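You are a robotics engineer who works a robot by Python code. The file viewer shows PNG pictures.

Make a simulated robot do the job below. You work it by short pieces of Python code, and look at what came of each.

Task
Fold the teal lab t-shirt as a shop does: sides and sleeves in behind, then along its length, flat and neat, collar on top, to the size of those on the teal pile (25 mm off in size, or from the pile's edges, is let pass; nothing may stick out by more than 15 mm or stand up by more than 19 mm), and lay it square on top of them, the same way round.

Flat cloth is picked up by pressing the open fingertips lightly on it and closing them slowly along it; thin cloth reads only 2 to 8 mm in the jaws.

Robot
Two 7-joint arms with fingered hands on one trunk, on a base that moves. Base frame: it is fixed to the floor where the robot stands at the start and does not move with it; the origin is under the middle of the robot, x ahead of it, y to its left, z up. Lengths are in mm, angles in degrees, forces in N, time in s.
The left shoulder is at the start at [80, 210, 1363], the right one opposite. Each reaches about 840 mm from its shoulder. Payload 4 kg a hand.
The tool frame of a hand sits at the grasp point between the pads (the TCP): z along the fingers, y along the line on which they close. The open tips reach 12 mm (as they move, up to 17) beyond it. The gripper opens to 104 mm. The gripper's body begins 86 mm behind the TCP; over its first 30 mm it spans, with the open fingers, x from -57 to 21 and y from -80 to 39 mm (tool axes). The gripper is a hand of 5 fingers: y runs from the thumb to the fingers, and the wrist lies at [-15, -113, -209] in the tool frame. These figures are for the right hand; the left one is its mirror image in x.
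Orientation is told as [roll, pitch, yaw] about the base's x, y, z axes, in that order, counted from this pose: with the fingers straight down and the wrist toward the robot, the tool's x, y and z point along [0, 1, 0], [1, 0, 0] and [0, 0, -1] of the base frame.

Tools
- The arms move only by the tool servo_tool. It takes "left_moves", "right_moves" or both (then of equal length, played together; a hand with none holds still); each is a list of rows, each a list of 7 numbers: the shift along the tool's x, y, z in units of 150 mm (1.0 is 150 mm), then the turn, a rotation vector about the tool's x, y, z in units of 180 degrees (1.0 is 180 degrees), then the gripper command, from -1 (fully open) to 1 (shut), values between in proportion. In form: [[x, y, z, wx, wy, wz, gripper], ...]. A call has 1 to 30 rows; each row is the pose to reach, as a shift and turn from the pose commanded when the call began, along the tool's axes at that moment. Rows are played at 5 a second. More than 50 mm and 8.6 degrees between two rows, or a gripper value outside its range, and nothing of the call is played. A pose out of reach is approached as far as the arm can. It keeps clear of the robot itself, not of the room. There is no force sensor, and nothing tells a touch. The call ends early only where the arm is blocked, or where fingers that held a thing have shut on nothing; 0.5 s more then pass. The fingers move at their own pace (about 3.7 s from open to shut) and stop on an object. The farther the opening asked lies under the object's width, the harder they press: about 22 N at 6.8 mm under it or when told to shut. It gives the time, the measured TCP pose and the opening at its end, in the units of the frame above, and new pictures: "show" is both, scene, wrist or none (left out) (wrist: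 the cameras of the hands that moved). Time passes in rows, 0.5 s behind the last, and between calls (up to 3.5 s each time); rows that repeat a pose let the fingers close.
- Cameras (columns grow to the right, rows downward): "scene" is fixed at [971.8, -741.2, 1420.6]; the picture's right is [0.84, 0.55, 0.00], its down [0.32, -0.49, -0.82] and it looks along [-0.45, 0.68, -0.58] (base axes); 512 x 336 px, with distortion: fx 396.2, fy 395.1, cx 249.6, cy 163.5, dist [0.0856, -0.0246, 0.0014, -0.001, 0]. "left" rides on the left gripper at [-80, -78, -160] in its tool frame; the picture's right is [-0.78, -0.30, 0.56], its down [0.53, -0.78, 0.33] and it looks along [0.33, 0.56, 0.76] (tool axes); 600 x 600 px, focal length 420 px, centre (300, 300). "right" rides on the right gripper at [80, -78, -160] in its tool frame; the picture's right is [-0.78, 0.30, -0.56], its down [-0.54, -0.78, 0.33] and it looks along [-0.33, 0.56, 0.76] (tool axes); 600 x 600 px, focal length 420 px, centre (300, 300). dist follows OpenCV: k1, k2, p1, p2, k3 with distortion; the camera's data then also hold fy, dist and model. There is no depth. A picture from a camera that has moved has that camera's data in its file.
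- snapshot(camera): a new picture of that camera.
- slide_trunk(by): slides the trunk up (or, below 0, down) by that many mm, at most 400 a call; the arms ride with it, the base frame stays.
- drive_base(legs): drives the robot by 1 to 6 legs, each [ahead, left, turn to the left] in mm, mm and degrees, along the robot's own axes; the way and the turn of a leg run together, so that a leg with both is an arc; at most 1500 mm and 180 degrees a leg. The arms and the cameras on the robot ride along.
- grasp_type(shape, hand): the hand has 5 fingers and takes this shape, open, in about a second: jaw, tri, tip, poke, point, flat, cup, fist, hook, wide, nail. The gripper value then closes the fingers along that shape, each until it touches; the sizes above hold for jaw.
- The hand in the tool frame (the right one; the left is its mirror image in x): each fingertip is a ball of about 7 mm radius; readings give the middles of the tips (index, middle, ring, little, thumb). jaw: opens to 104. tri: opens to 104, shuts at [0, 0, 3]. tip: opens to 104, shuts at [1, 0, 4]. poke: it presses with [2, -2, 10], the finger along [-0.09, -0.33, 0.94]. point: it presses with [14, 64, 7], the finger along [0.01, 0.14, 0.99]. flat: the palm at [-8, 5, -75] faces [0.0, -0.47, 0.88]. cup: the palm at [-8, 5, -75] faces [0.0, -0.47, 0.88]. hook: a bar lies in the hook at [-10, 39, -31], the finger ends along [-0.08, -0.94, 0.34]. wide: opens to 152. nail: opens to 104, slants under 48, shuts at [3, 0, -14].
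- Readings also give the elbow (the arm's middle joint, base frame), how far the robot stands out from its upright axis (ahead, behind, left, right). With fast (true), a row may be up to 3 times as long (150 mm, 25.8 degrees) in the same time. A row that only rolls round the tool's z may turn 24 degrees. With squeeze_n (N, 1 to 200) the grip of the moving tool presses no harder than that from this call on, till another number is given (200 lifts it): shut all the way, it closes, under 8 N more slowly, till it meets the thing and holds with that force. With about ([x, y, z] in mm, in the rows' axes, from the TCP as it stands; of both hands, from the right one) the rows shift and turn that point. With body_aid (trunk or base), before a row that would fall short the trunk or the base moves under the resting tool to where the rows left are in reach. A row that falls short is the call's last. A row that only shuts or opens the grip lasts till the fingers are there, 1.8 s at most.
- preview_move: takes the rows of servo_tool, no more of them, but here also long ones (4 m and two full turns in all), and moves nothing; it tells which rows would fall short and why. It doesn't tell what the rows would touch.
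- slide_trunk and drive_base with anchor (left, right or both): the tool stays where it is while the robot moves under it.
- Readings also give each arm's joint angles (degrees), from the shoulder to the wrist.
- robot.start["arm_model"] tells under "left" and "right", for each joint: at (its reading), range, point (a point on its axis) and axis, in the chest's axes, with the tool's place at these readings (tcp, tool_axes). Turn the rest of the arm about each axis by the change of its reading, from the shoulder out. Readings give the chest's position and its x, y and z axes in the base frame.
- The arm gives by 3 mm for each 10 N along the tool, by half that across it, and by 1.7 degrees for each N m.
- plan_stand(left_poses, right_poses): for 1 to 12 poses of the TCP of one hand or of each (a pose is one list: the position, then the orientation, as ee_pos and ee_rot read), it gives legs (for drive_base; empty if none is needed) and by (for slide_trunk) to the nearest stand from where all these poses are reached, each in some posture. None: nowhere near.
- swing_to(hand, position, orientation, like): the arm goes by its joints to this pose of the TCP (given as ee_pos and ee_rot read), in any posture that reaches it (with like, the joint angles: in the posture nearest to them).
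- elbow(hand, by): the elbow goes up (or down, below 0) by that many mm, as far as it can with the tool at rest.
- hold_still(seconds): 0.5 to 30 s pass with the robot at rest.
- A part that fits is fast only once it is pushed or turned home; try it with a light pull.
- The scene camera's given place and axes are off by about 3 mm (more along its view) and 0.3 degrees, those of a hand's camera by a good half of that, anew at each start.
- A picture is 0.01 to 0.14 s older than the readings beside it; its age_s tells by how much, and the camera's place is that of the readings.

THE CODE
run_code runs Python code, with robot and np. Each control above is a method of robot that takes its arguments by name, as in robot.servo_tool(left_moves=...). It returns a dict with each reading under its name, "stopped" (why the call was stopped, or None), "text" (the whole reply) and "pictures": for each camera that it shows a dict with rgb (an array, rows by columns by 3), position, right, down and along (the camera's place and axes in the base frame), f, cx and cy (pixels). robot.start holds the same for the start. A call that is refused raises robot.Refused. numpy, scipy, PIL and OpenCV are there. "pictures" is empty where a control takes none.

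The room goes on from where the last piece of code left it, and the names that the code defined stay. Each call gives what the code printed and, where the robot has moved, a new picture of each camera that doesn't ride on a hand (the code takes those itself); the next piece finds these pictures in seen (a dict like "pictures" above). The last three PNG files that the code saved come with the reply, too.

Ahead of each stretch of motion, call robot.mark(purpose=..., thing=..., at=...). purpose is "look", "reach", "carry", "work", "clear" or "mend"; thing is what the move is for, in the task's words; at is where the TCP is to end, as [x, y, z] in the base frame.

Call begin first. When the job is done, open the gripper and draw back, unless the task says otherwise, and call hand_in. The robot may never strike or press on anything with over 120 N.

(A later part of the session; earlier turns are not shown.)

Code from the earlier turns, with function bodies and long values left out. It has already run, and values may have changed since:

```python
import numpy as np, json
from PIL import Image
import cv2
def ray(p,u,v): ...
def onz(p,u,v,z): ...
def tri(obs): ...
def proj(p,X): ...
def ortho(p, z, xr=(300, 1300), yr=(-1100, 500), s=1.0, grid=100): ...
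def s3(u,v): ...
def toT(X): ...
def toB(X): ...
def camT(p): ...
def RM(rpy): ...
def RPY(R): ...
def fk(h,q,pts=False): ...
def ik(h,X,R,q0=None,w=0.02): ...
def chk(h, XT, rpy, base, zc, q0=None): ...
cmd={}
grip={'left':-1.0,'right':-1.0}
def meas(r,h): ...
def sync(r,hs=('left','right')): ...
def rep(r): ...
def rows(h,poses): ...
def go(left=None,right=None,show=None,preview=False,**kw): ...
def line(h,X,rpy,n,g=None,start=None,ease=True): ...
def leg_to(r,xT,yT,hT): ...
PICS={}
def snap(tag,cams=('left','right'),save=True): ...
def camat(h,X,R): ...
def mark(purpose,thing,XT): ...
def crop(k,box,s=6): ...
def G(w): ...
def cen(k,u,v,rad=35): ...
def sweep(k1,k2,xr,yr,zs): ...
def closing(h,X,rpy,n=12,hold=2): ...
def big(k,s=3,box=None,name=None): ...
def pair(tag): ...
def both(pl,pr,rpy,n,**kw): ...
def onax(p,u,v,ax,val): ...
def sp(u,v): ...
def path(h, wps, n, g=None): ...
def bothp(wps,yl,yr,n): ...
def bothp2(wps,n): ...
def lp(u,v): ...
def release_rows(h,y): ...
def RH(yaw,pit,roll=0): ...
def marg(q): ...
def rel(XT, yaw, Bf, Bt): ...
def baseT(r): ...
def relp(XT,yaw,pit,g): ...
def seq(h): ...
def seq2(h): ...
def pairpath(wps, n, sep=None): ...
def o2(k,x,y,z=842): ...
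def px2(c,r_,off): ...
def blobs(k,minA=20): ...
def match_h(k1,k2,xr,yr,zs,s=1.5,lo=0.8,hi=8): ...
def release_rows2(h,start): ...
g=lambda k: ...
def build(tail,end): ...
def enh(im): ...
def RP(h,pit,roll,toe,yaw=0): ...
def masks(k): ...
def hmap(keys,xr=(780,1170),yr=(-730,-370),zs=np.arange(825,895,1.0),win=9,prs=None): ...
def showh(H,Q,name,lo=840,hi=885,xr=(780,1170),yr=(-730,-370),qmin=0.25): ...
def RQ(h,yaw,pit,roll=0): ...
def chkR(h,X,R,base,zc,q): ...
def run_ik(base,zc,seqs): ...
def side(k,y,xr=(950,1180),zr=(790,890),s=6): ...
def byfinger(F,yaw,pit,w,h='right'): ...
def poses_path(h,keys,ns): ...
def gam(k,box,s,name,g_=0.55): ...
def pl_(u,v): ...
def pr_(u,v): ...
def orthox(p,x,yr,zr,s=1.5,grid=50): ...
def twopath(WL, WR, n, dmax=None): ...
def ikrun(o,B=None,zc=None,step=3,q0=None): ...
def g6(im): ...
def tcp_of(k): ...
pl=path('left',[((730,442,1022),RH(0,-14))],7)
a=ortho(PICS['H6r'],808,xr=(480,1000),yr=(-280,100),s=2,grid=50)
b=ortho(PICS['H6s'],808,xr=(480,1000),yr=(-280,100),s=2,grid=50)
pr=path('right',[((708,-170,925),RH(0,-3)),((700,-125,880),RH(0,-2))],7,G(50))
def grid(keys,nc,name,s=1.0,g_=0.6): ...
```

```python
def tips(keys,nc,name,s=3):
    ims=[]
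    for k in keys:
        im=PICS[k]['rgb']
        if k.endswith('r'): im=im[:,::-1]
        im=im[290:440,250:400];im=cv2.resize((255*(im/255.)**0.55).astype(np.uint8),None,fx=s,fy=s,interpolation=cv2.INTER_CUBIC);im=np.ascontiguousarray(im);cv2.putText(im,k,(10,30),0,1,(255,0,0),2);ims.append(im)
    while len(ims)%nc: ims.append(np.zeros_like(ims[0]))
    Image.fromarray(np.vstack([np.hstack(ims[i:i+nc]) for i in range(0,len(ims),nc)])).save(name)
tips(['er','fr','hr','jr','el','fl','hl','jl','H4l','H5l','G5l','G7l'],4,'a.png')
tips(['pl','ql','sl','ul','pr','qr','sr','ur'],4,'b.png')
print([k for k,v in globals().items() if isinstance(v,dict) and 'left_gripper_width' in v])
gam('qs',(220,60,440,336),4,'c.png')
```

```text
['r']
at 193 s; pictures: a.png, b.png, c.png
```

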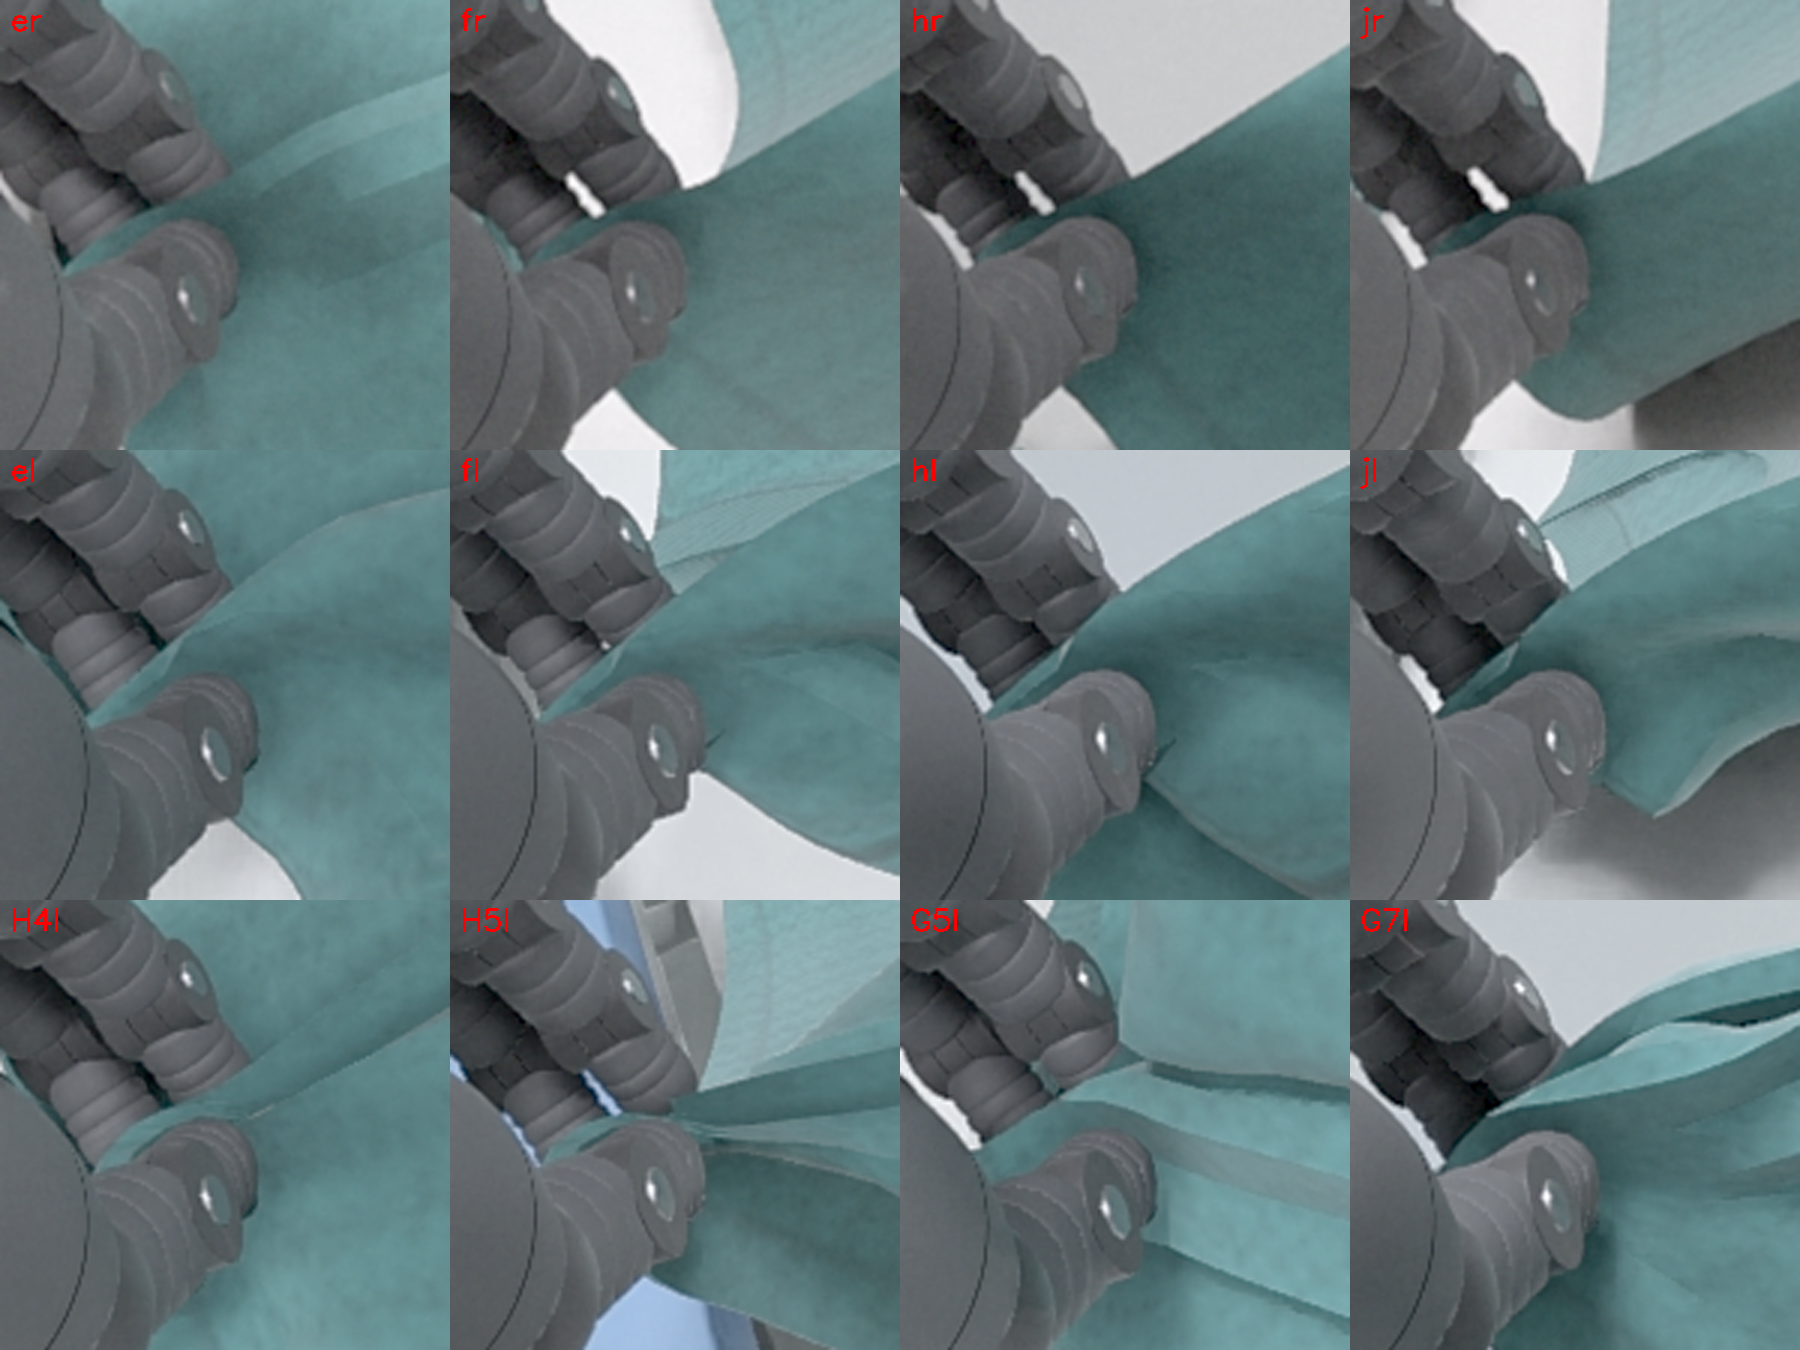

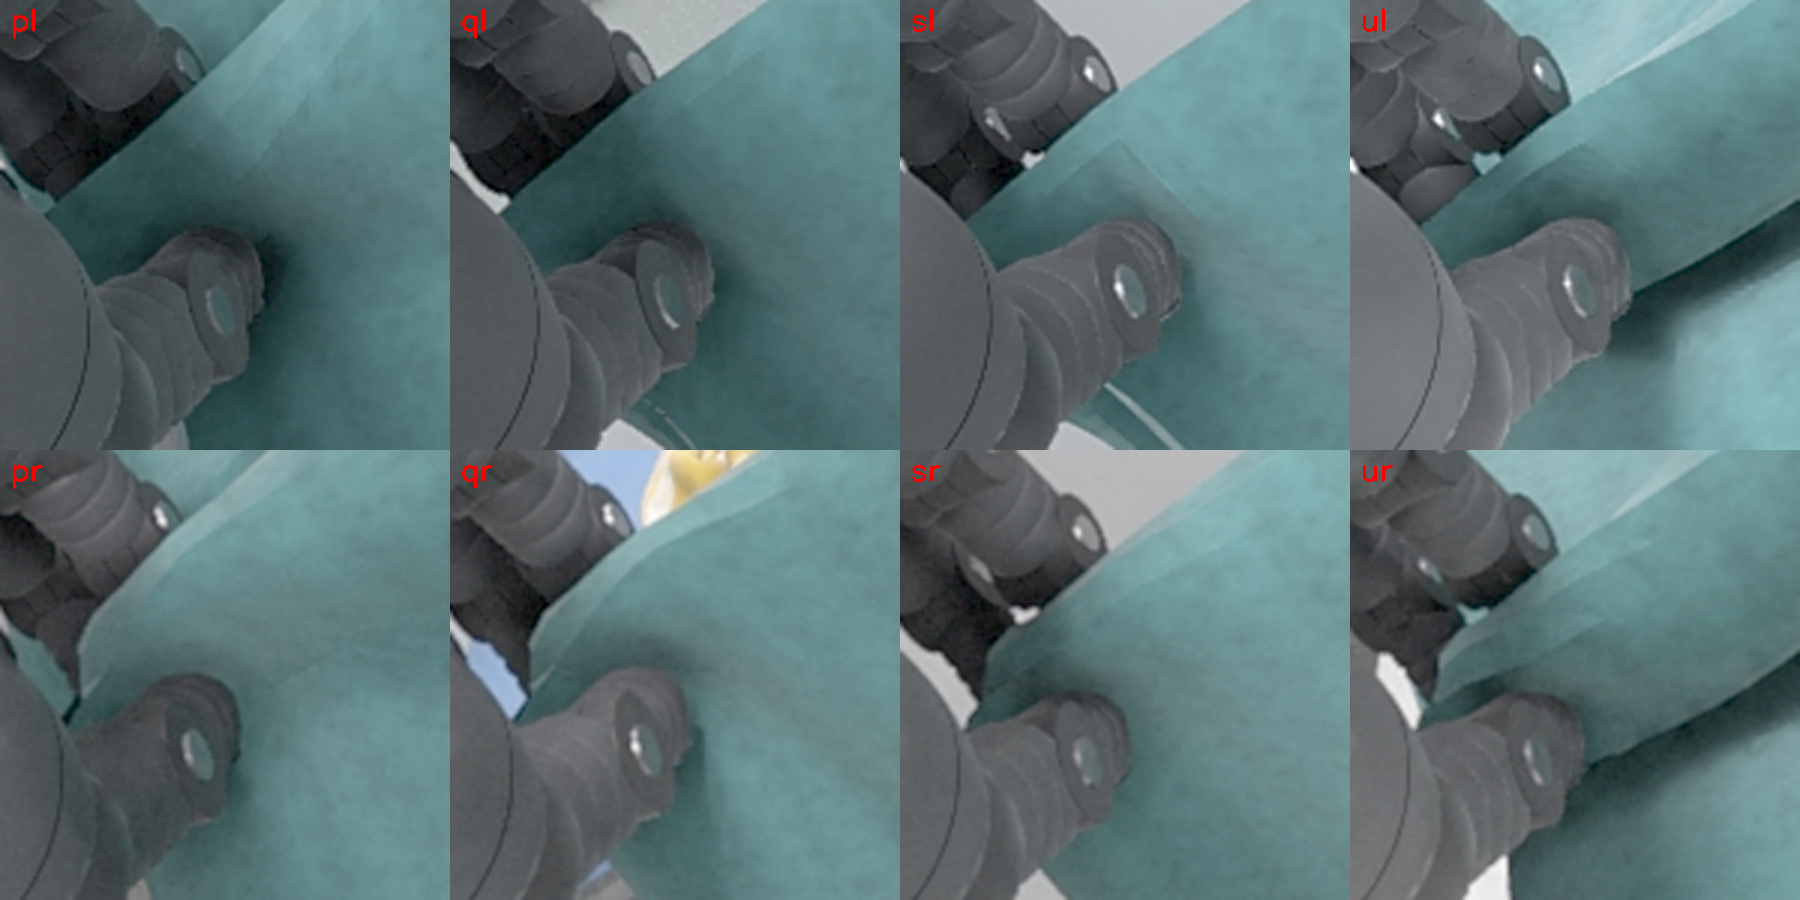

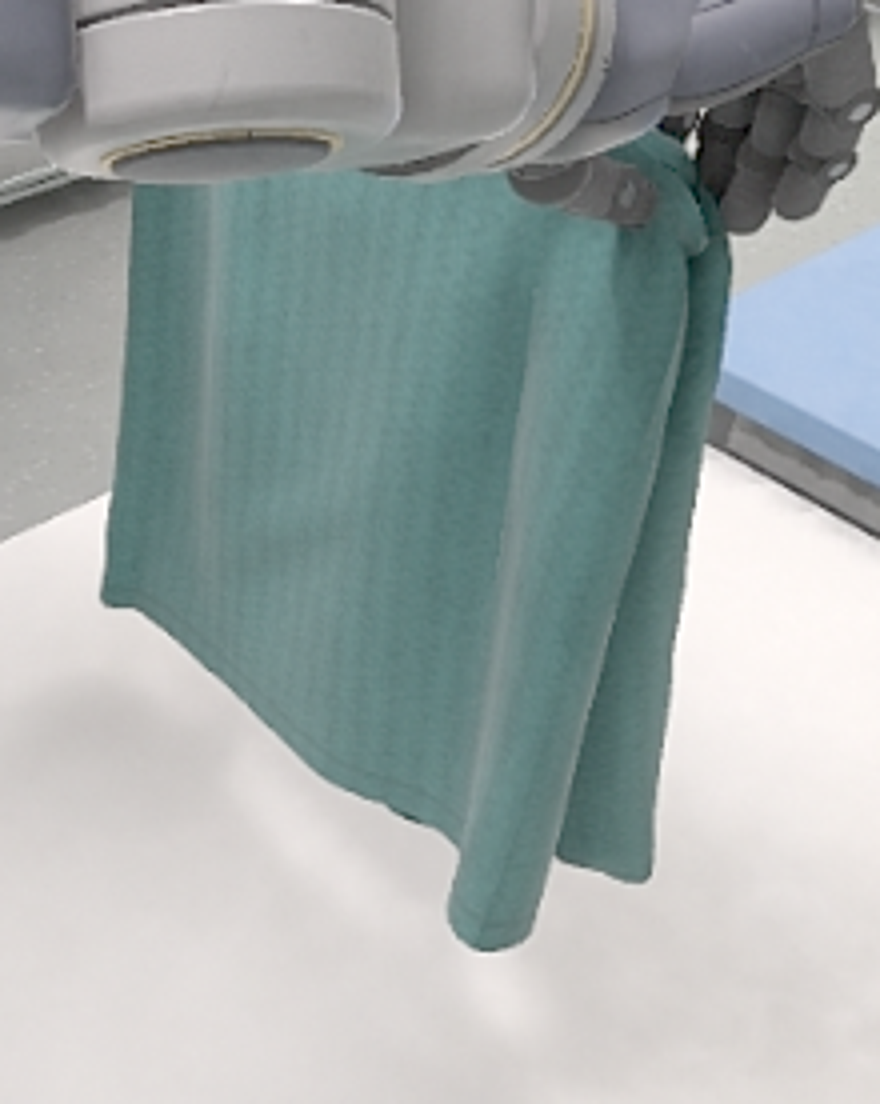

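```python
P=PICS['H7l'];X0=cmd['left'][0]
o_,d_=ray(P,422,470)
for t in range(150,330,20):
    X=o_+d_*t;print('seam',t,X.round(),round(np.linalg.norm(X-X0)))
for z in (805,820,840,860,880): 
    X=onz(P,504,504.5,z);print('corner',X.round(),round(np.linalg.norm(X-X0)))
print('far seam end',onz(P,280+300/3.3,200+230/3.3,810).round(),onz(P,280+660/3.3,200+115/3.3,810).round())
def pr7(u,v): return (PICS['H7r'],(u+.5)/2.4-.5,100+(v+.5)/2.4-.5)
def ps7(u,v): return (PICS['H7s'],170+(u+.5)/6-.5,150+(v+.5)/6-.5)
print('collar top',tri([pr7(676,570),ps7(232,732)]),'tip',tri([pr7(626,638),ps7(224,782)]))
print('crease',tri([pr7(555,582),ps7(292,712)]))
print('stem',tri([pr7(400,76),ps7(742,728)]),tri([pr7(260,10),ps7(818,690)]))
print('armseam',tri([pr7(318,845),(PICS['H6s'],207,235.5)]))
H,Q=hmap(['H6r','H7r','H5r'][:2],xr=(620,950),yr=(-160,40),zs=np.arange(800,870,1.0))
showh(H,Q,'a.png',lo=800,hi=860,xr=(620,950),yr=(-160,40))
a=ortho(PICS['H7r'],820,xr=(620,950),yr=(-180,40),s=3,grid=20);b=ortho(PICS['H6s'],820,xr=(620,950),yr=(-180,40),s=3,grid=20)
Image.fromarray(g6(np.hstack([a,b]))).save('b.png')
```

```text
seam 150 [ 669.  406. 1025.] 71
seam 170 [ 677.  412. 1007.] 63
seam 190 [684. 417. 989.] 62
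seam 210 [691. 423. 971.] 66
seam 230 [698. 429. 954.] 76
seam 250 [706. 435. 936.] 90
seam 270 [713. 441. 918.] 105
seam 290 [720. 446. 901.] 122
seam 310 [728. 452. 883.] 139
corner [713. 428. 805.] 218
corner [709. 426. 820.] 204
corner [703. 422. 840.] 185
corner [698. 418. 860.] 167
corner [692. 414. 880.] 150
far seam end [1002.  446.  810.] [952. 325. 810.]
collar top (array([ 740.2, -133.7,  837.7]), [3.8, 3.8]) tip (array([ 732.9, -137. ,  809.3]), [1.2, 1.2])
crease (array([ 730.6, -109.6,  820. ]), [1.4, 1.4])
stem (array([827.4,  -9.5, 833.2]), [0.3, 0.3]) (array([825.2,  26. , 823.8]), [0.1, 0.1])
armseam (array([652.8, -85.9, 828.7]), [1.4, 1.4])
at 193 s; pictures: a.png, b.png
```

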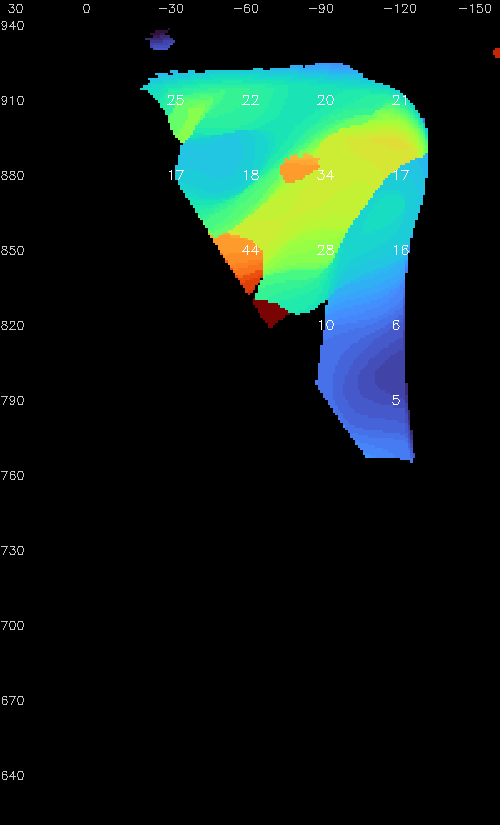

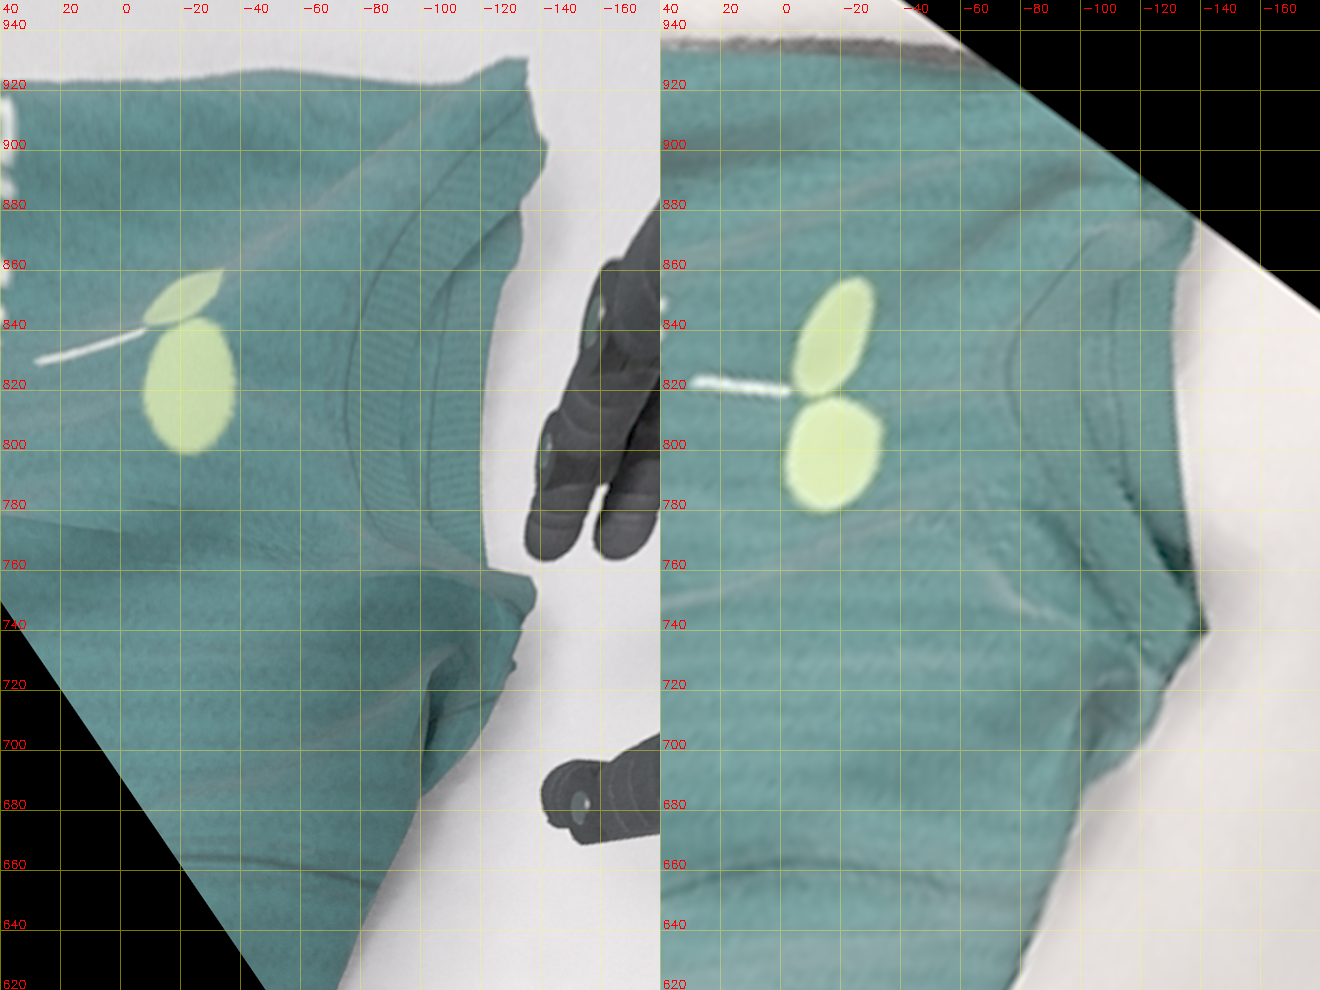

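```python
mark('mend','teal t-shirt: near collar tip',(733,-123,814))
pr=path('right',[((728,-123,850),RH(0,-2)),((733,-123,813),RH(0,-1.5))],6,G(48))
r=go(right=pr)
snap('H8',('right',),save=False);gam('H8r',(100,200,400,500),3,'a.png')
```

```text
t 194.9 stopped None base [275.9  31.3] 0.3000000000000007 chest z 1363.6
  left [ 729.6  442.7 1022.2] [  0.  -14.1  -0.1] w 5.0 dcmd [-0.4  0.7  0.2] q [-9.3, 21.1, 67.9, 102.4, 24.4, -83.9, -59.0] elb [ 453.4  204.4 1081. ]
  right [ 732.8 -122.5  813.8] [ 0.1 -1.7 -0.1] w 48.2 dcmd [-0.2  0.5  0.8] q [48.7, -6.9, -51.1, 81.4, -9.1, -38.4, 5.9] elb [ 314.9 -154.6 1067. ]
at 195 s; pictures: scene, a.png
```

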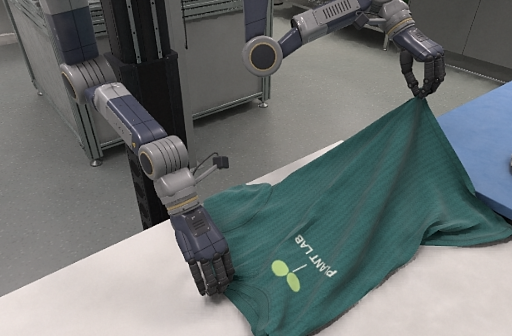

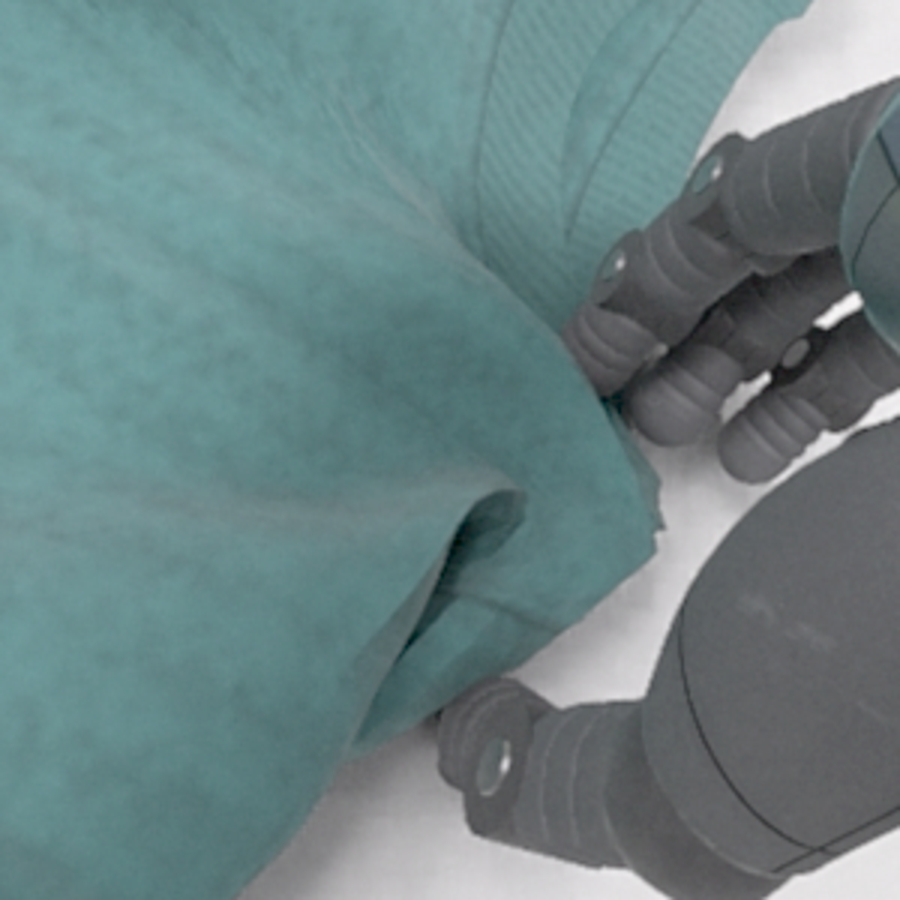

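```python
r=go(right=closing('right',(735,-125,812),RH(0,-1.5),n=10,hold=2))
snap('H9',('right',),save=False);gam('H9r',(100,200,400,500),3,'a.png')
o=twopath([(665,385,965,0,-8),(592,305,903,0,-1),(600,303,888,0,-1),(650,304,848,0,-2),(700,305,822,0,-3)],
          [(762,-215,858,0,-4),(786,-318,858,0,-5),(787,-321,857,0,-5),(789,-332,847,0,-5),(790,-342,837,0,-5)],18,dmax=660)
go(**o,preview=True);print([round(np.linalg.norm(a[0]-b[0])) for a,b in zip(o['left'],o['right'])]);print([a[0].round().tolist() for a in o['left']])
```

```text
t 198.0 stopped None base [275.9  31.4] 0.3000000000000007 chest z 1363.6
  left [ 729.3  443.1 1022.2] [  0.  -14.1  -0.1] w 5.0 dcmd [-0.7  1.1  0.2] q [-9.3, 21.1, 67.9, 102.4, 24.3, -83.8, -59.0] elb [ 453.4  204.4 1081. ]
  right [ 735.3 -124.2  813.8] [ 0.2 -1.9 -0.2] w 7.7 dcmd [0.3 0.8 1.8] q [48.7, -6.2, -51.2, 81.0, -8.6, -38.3, 6.0] elb [ 317.2 -158.  1067. ]
every row is in reach
left fingertips at the last pose, as now bent (base frame): [[772.0, 39.0, 819.0], [775.0, 55.0, 820.0], [777.0, 72.0, 822.0], [782.0, 85.0, 834.0], [760.0, 47.0, 822.0]]
right fingertips at the last pose, as now bent (base frame): [[639.0, -590.0, 835.0], [631.0, -605.0, 836.0], [621.0, -620.0, 837.0], [617.0, -634.0, 851.0], [621.0, -588.0, 837.0]]
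[604, 604, 605, 608, 613, 619, 627, 636, 645, 651, 654, 652, 651, 651, 651, 652, 653, 653]
[[722.0, 436.0, 1015.0], [712.0, 428.0, 1006.0], [701.0, 418.0, 996.0], [689.0, 407.0, 986.0], [676.0, 395.0, 974.0], [662.0, 382.0, 962.0], [644.0, 365.0, 951.0], [625.0, 345.0, 940.0], [608.0, 326.0, 929.0], [596.0, 312.0, 916.0], [593.0, 304.0, 900.0], [606.0, 303.0, 880.0], [624.0, 303.0, 865.0], [642.0, 304.0, 853.0], [659.0, 304.0, 843.0], [674.0, 304.0, 834.0], [688.0, 305.0, 827.0], [700.0, 305.0, 822.0]]
at 198 s; pictures: scene, a.png
```

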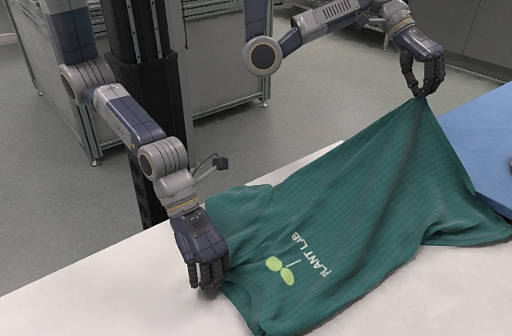

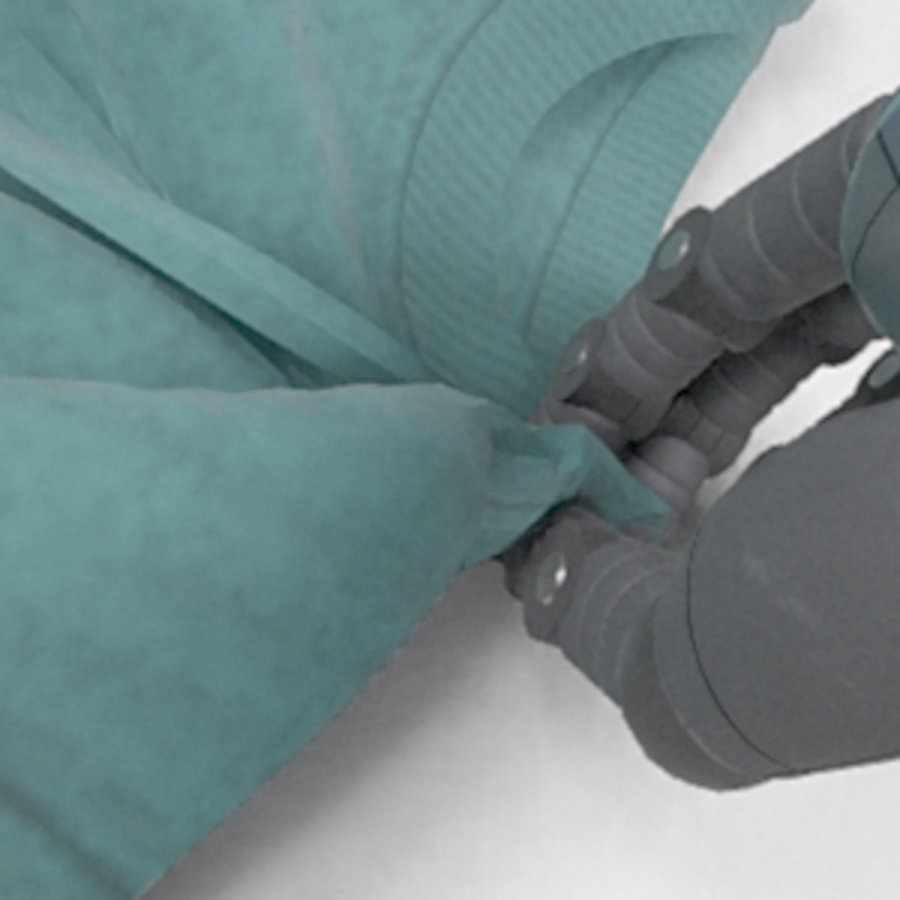

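```python
o=twopath([(665,385,965,0,-8),(592,300,903,0,-1)],[(762,-218,858,0,-4),(786,-318,858,0,-5)],13,dmax=646)
mark('mend','teal t-shirt: pull it straight by the collar',(786,-318,858))
r=go(**o)
snap('I0',('left','right','scene'),save=False);pair('I0');big('I0s',2)
```

```text
t 201.1 stopped None base [275.9  31.4] 0.3000000000000007 chest z 1363.6
  left [592.3 298.2 903.3] [ 0.2 -1.2  0.1] w 5.0 dcmd [-0.2 -0.3  0.4] q [-14.6, -34.7, 24.3, 115.1, 20.0, -45.2, -10.6] elb [ 174.6  277.5 1127. ]
  right [ 785.1 -316.8  858.4] [ 0.1 -4.8  0.1] w 5.7 dcmd [-0.4 -0.4  0.3] q [59.8, 12.0, -40.3, 75.3, 26.9, -46.2, -29.2] elb [ 371.3 -227.7 1067. ]
at 201 s; pictures: scene, I0_pair.png, I0s_big.png
```

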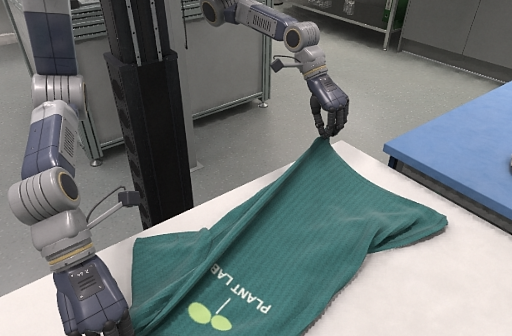

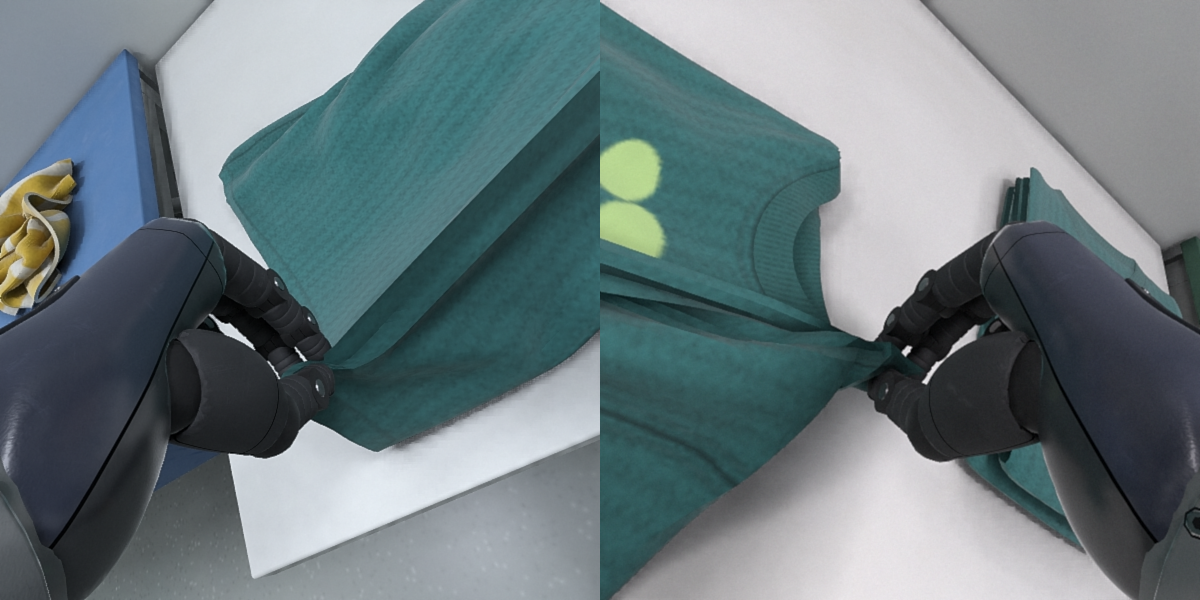

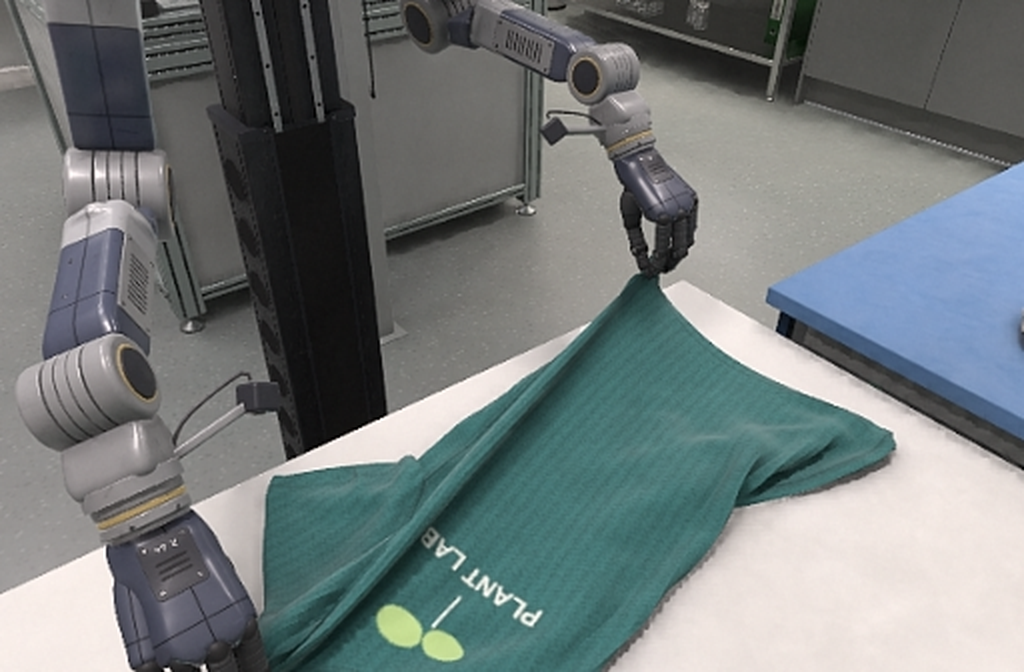

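```python
gam('I0l',(280,280,600,500),4,'a.png',0.5)
P=PICS['I0l']
for z in (805,812,820,830): print(onz(P,378,450,z).round(),onz(P,470,412,z).round(),onz(P,598,333,z).round())
a=ortho(PICS['I0s'],808,xr=(480,1050),yr=(-380,440),s=1.5,grid=50);Image.fromarray(g6(a)).save('b.png')
gam('I0r',(0,100,400,600),2.2,'c.png')
```

```text
[574. 317. 805.] [571. 256. 805.] [578. 180. 805.]
[572. 314. 812.] [569. 255. 812.] [576. 181. 812.]
[570. 311. 820.] [567. 254. 820.] [574. 182. 820.]
[568. 307. 830.] [565. 253. 830.] [571. 183. 830.]
at 201 s; pictures: a.png, b.png, c.png
```

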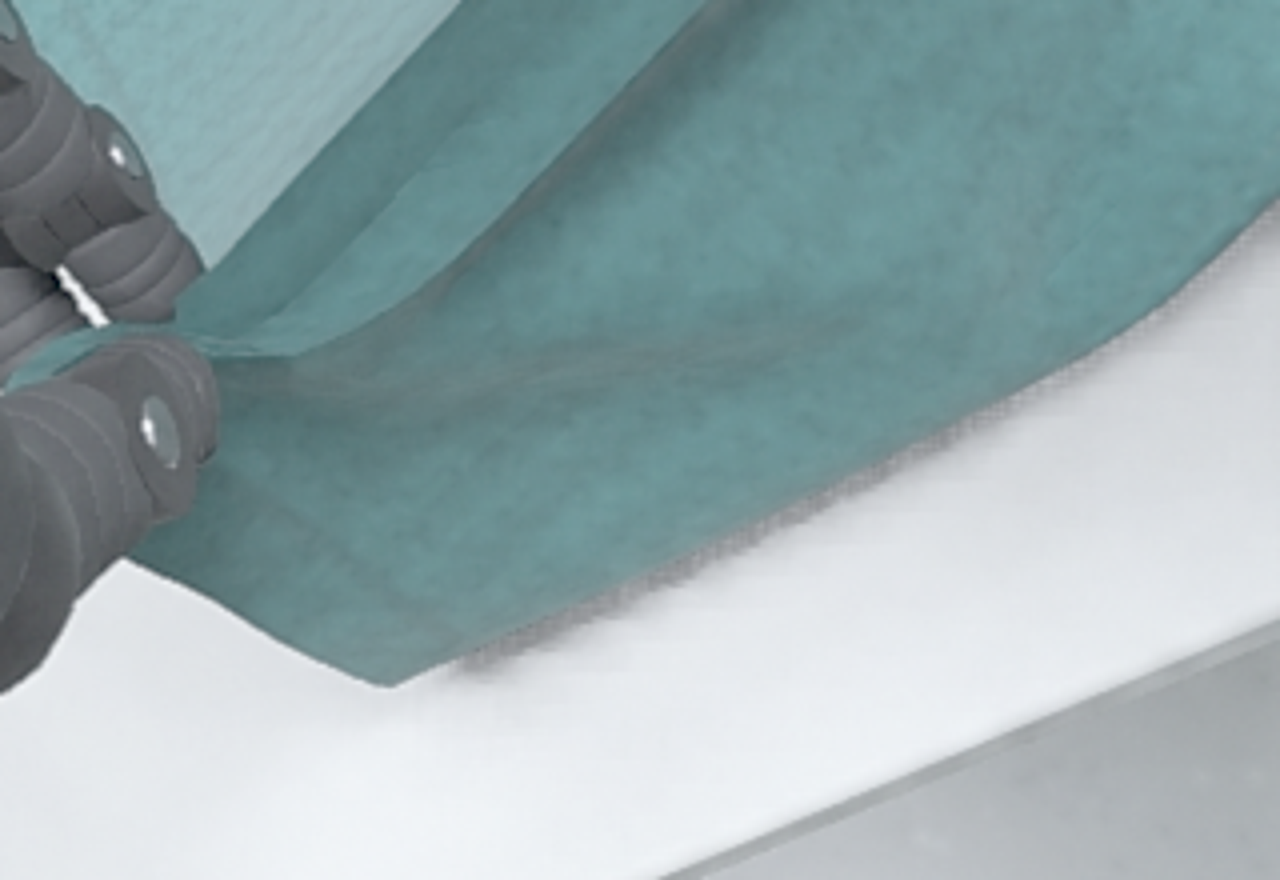

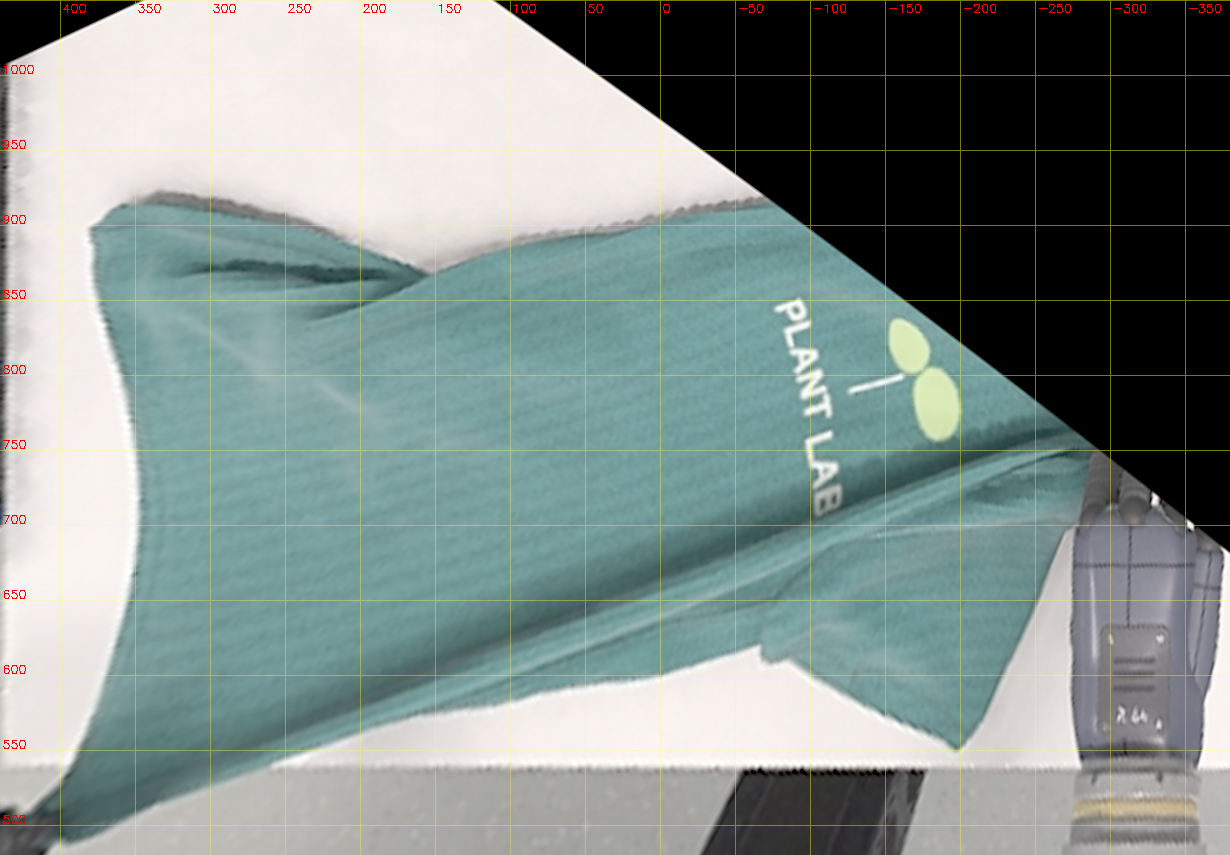

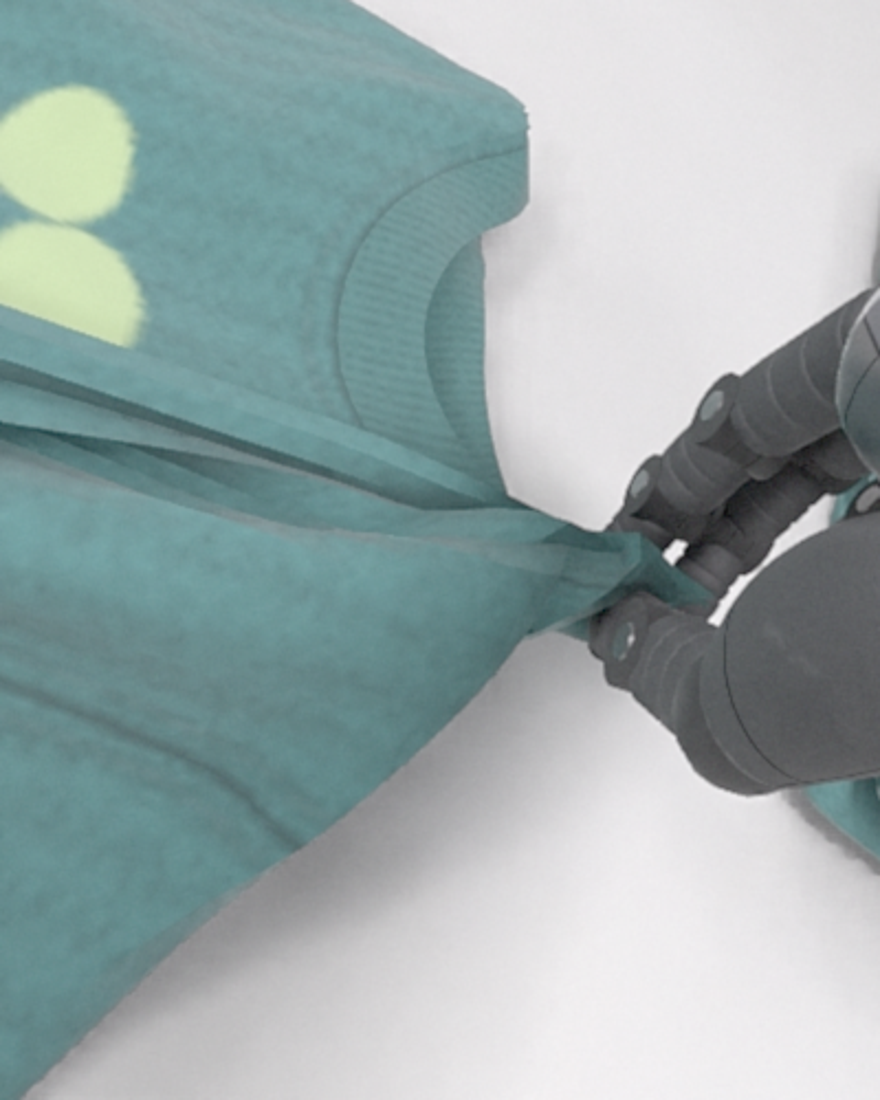

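```python
o=twopath([(622,298,860,0,-2),(668,297,822,0,-3)],[(792,-326,850,0,-5),(799,-335,834,0,-5)],7,dmax=647)
for h,keys,ns in (('left',[((668,297,826),RM(RH(0,-3)),G(22)),((668,298,836),RM(RH(0,-3)),G(44)),((672,304,890),RM(RH(0,-2)),G(56))],[4,3,5]),
                  ('right',[((799,-335,837),RM(RH(0,-5)),G(22)),((797,-336,850),RM(RH(0,-5)),G(44)),((760,-318,900),RM(RH(0,-2)),G(50))],[4,3,5])):
    sv=(cmd[h],grip[h]);cmd[h]=o[h][-1][:2];o[h]+=poses_path(h,keys,ns);cmd[h],grip[h]=sv
rr=go(**o,preview=True)
if 'every row' in rr['text']:
    mark('mend','teal t-shirt: lay it flat and let go',(760,-318,900))
    r=go(**o)
    snap('I1',('left','right','scene'),save=False);pair('I1');big('I1s',2)
    a=ortho(PICS['I1s'],808,xr=(480,1050),yr=(-380,440),s=1.5,grid=50);Image.fromarray(g6(a)).save('b.png')
```

```text
every row is in reach
left fingertips at the last pose, as now bent (base frame): [[745.0, 48.0, 886.0], [749.0, 63.0, 887.0], [750.0, 81.0, 890.0], [756.0, 94.0, 902.0], [733.0, 56.0, 890.0]]
right fingertips at the last pose, as now bent (base frame): [[619.0, -557.0, 897.0], [611.0, -572.0, 898.0], [600.0, -587.0, 900.0], [596.0, -600.0, 914.0], [602.0, -555.0, 899.0]]
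t 205.8 stopped None base [275.9  31.4] 0.3000000000000007 chest z 1363.6
  left [671.3 304.3 890.8] [-0.1 -2.3 -0. ] w 55.3 dcmd [-0.7  0.3  0.8] q [-17.1, -17.2, 29.9, 103.8, 18.4, -50.5, -15.6] elb [ 253.2  260.3 1082. ]
  right [ 759.8 -318.   900.4] [ 0.1 -2.2 -0.1] w 48.9 dcmd [-0.2 -0.   0.4] q [62.0, 9.3, -38.2, 86.6, 23.0, -58.3, -27.8] elb [ 362.7 -216.  1065. ]
at 206 s; pictures: scene, I1_pair.png, I1s_big.png, b.png
```

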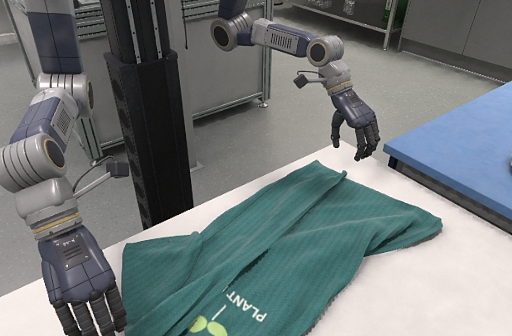

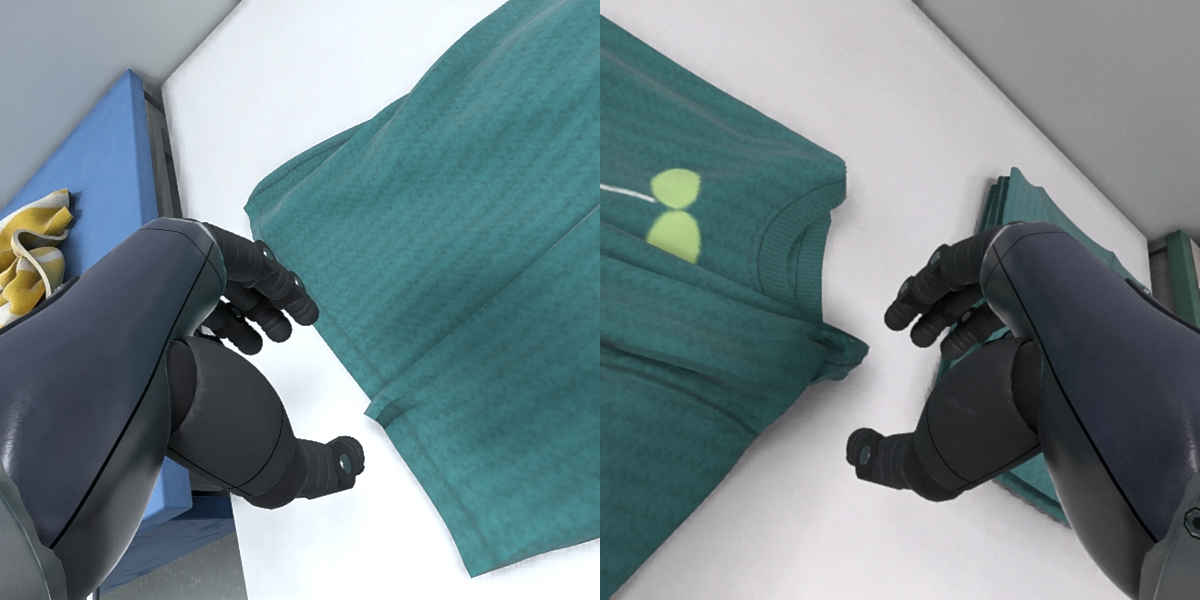

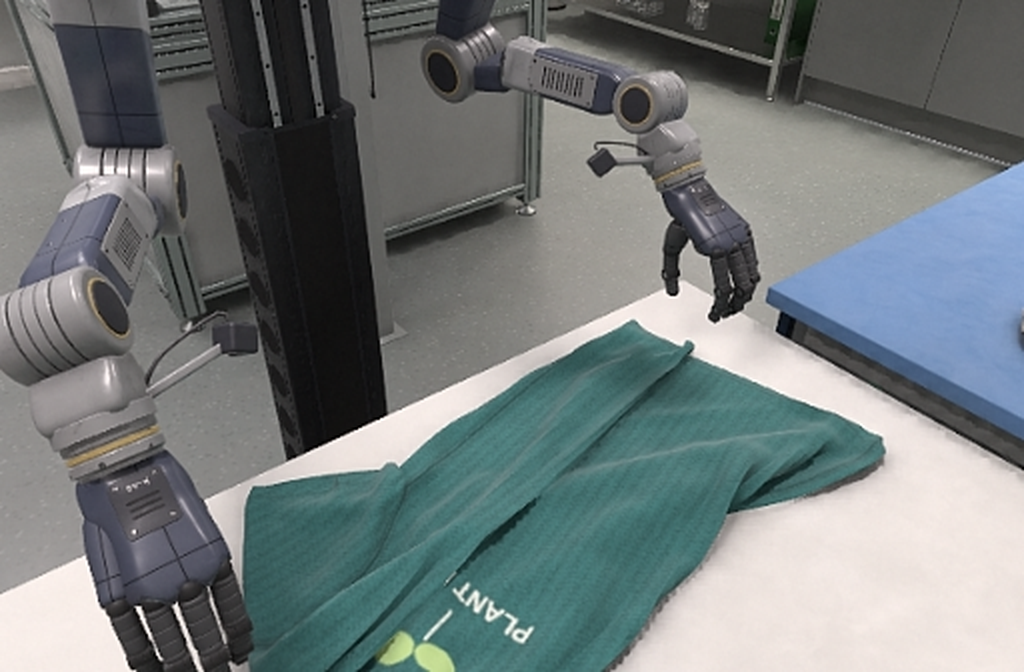

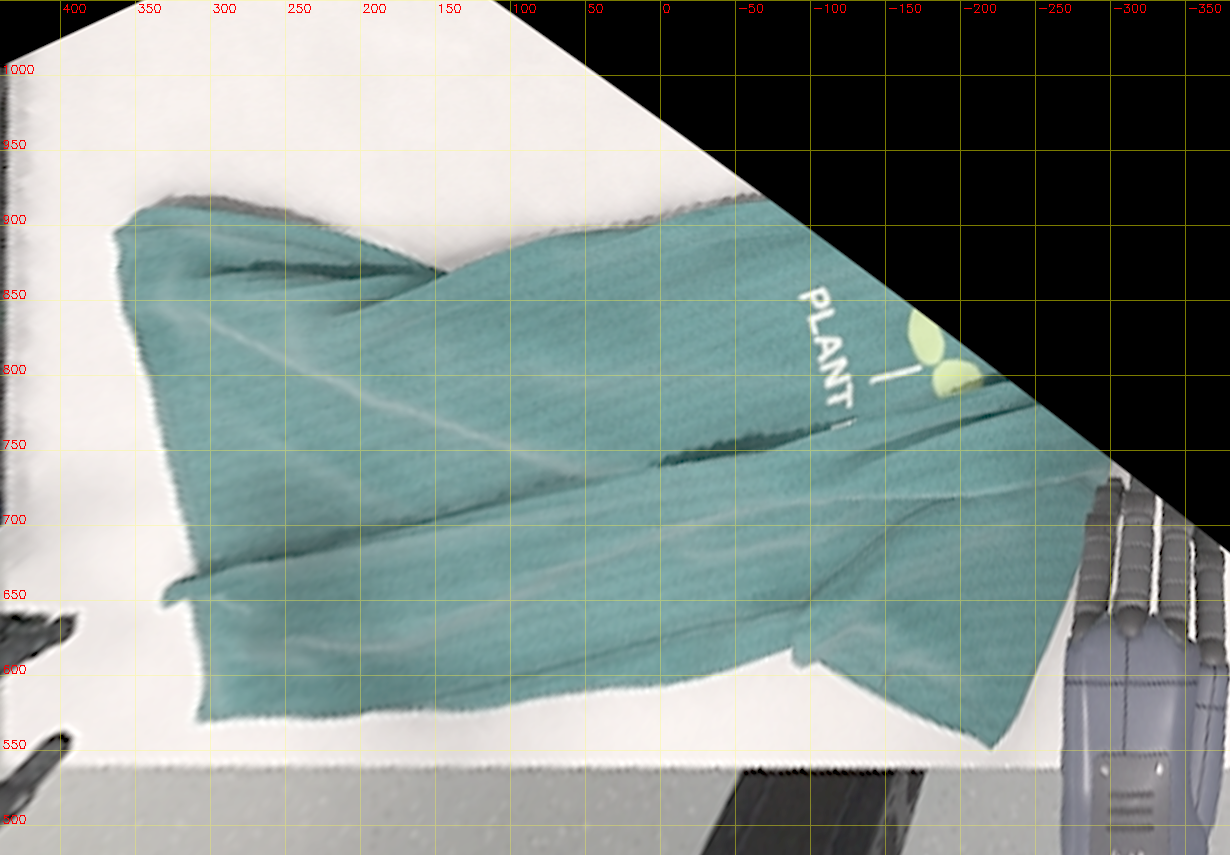

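```python
gam('I1l',(230,170,600,600),2.6,'a.png',0.6)
gam('I1r',(0,120,330,600),2.6,'b.png',0.5)
a=ortho(PICS['I1r'],812,xr=(600,960),yr=(-380,-120),s=3,grid=20);b=ortho(PICS['I1l'],808,xr=(540,900),yr=(150,410),s=3,grid=20)
Image.fromarray(g6(np.hstack([b,a]))).save('c.png')
```

```text
at 206 s; pictures: a.png, b.png, c.png
```

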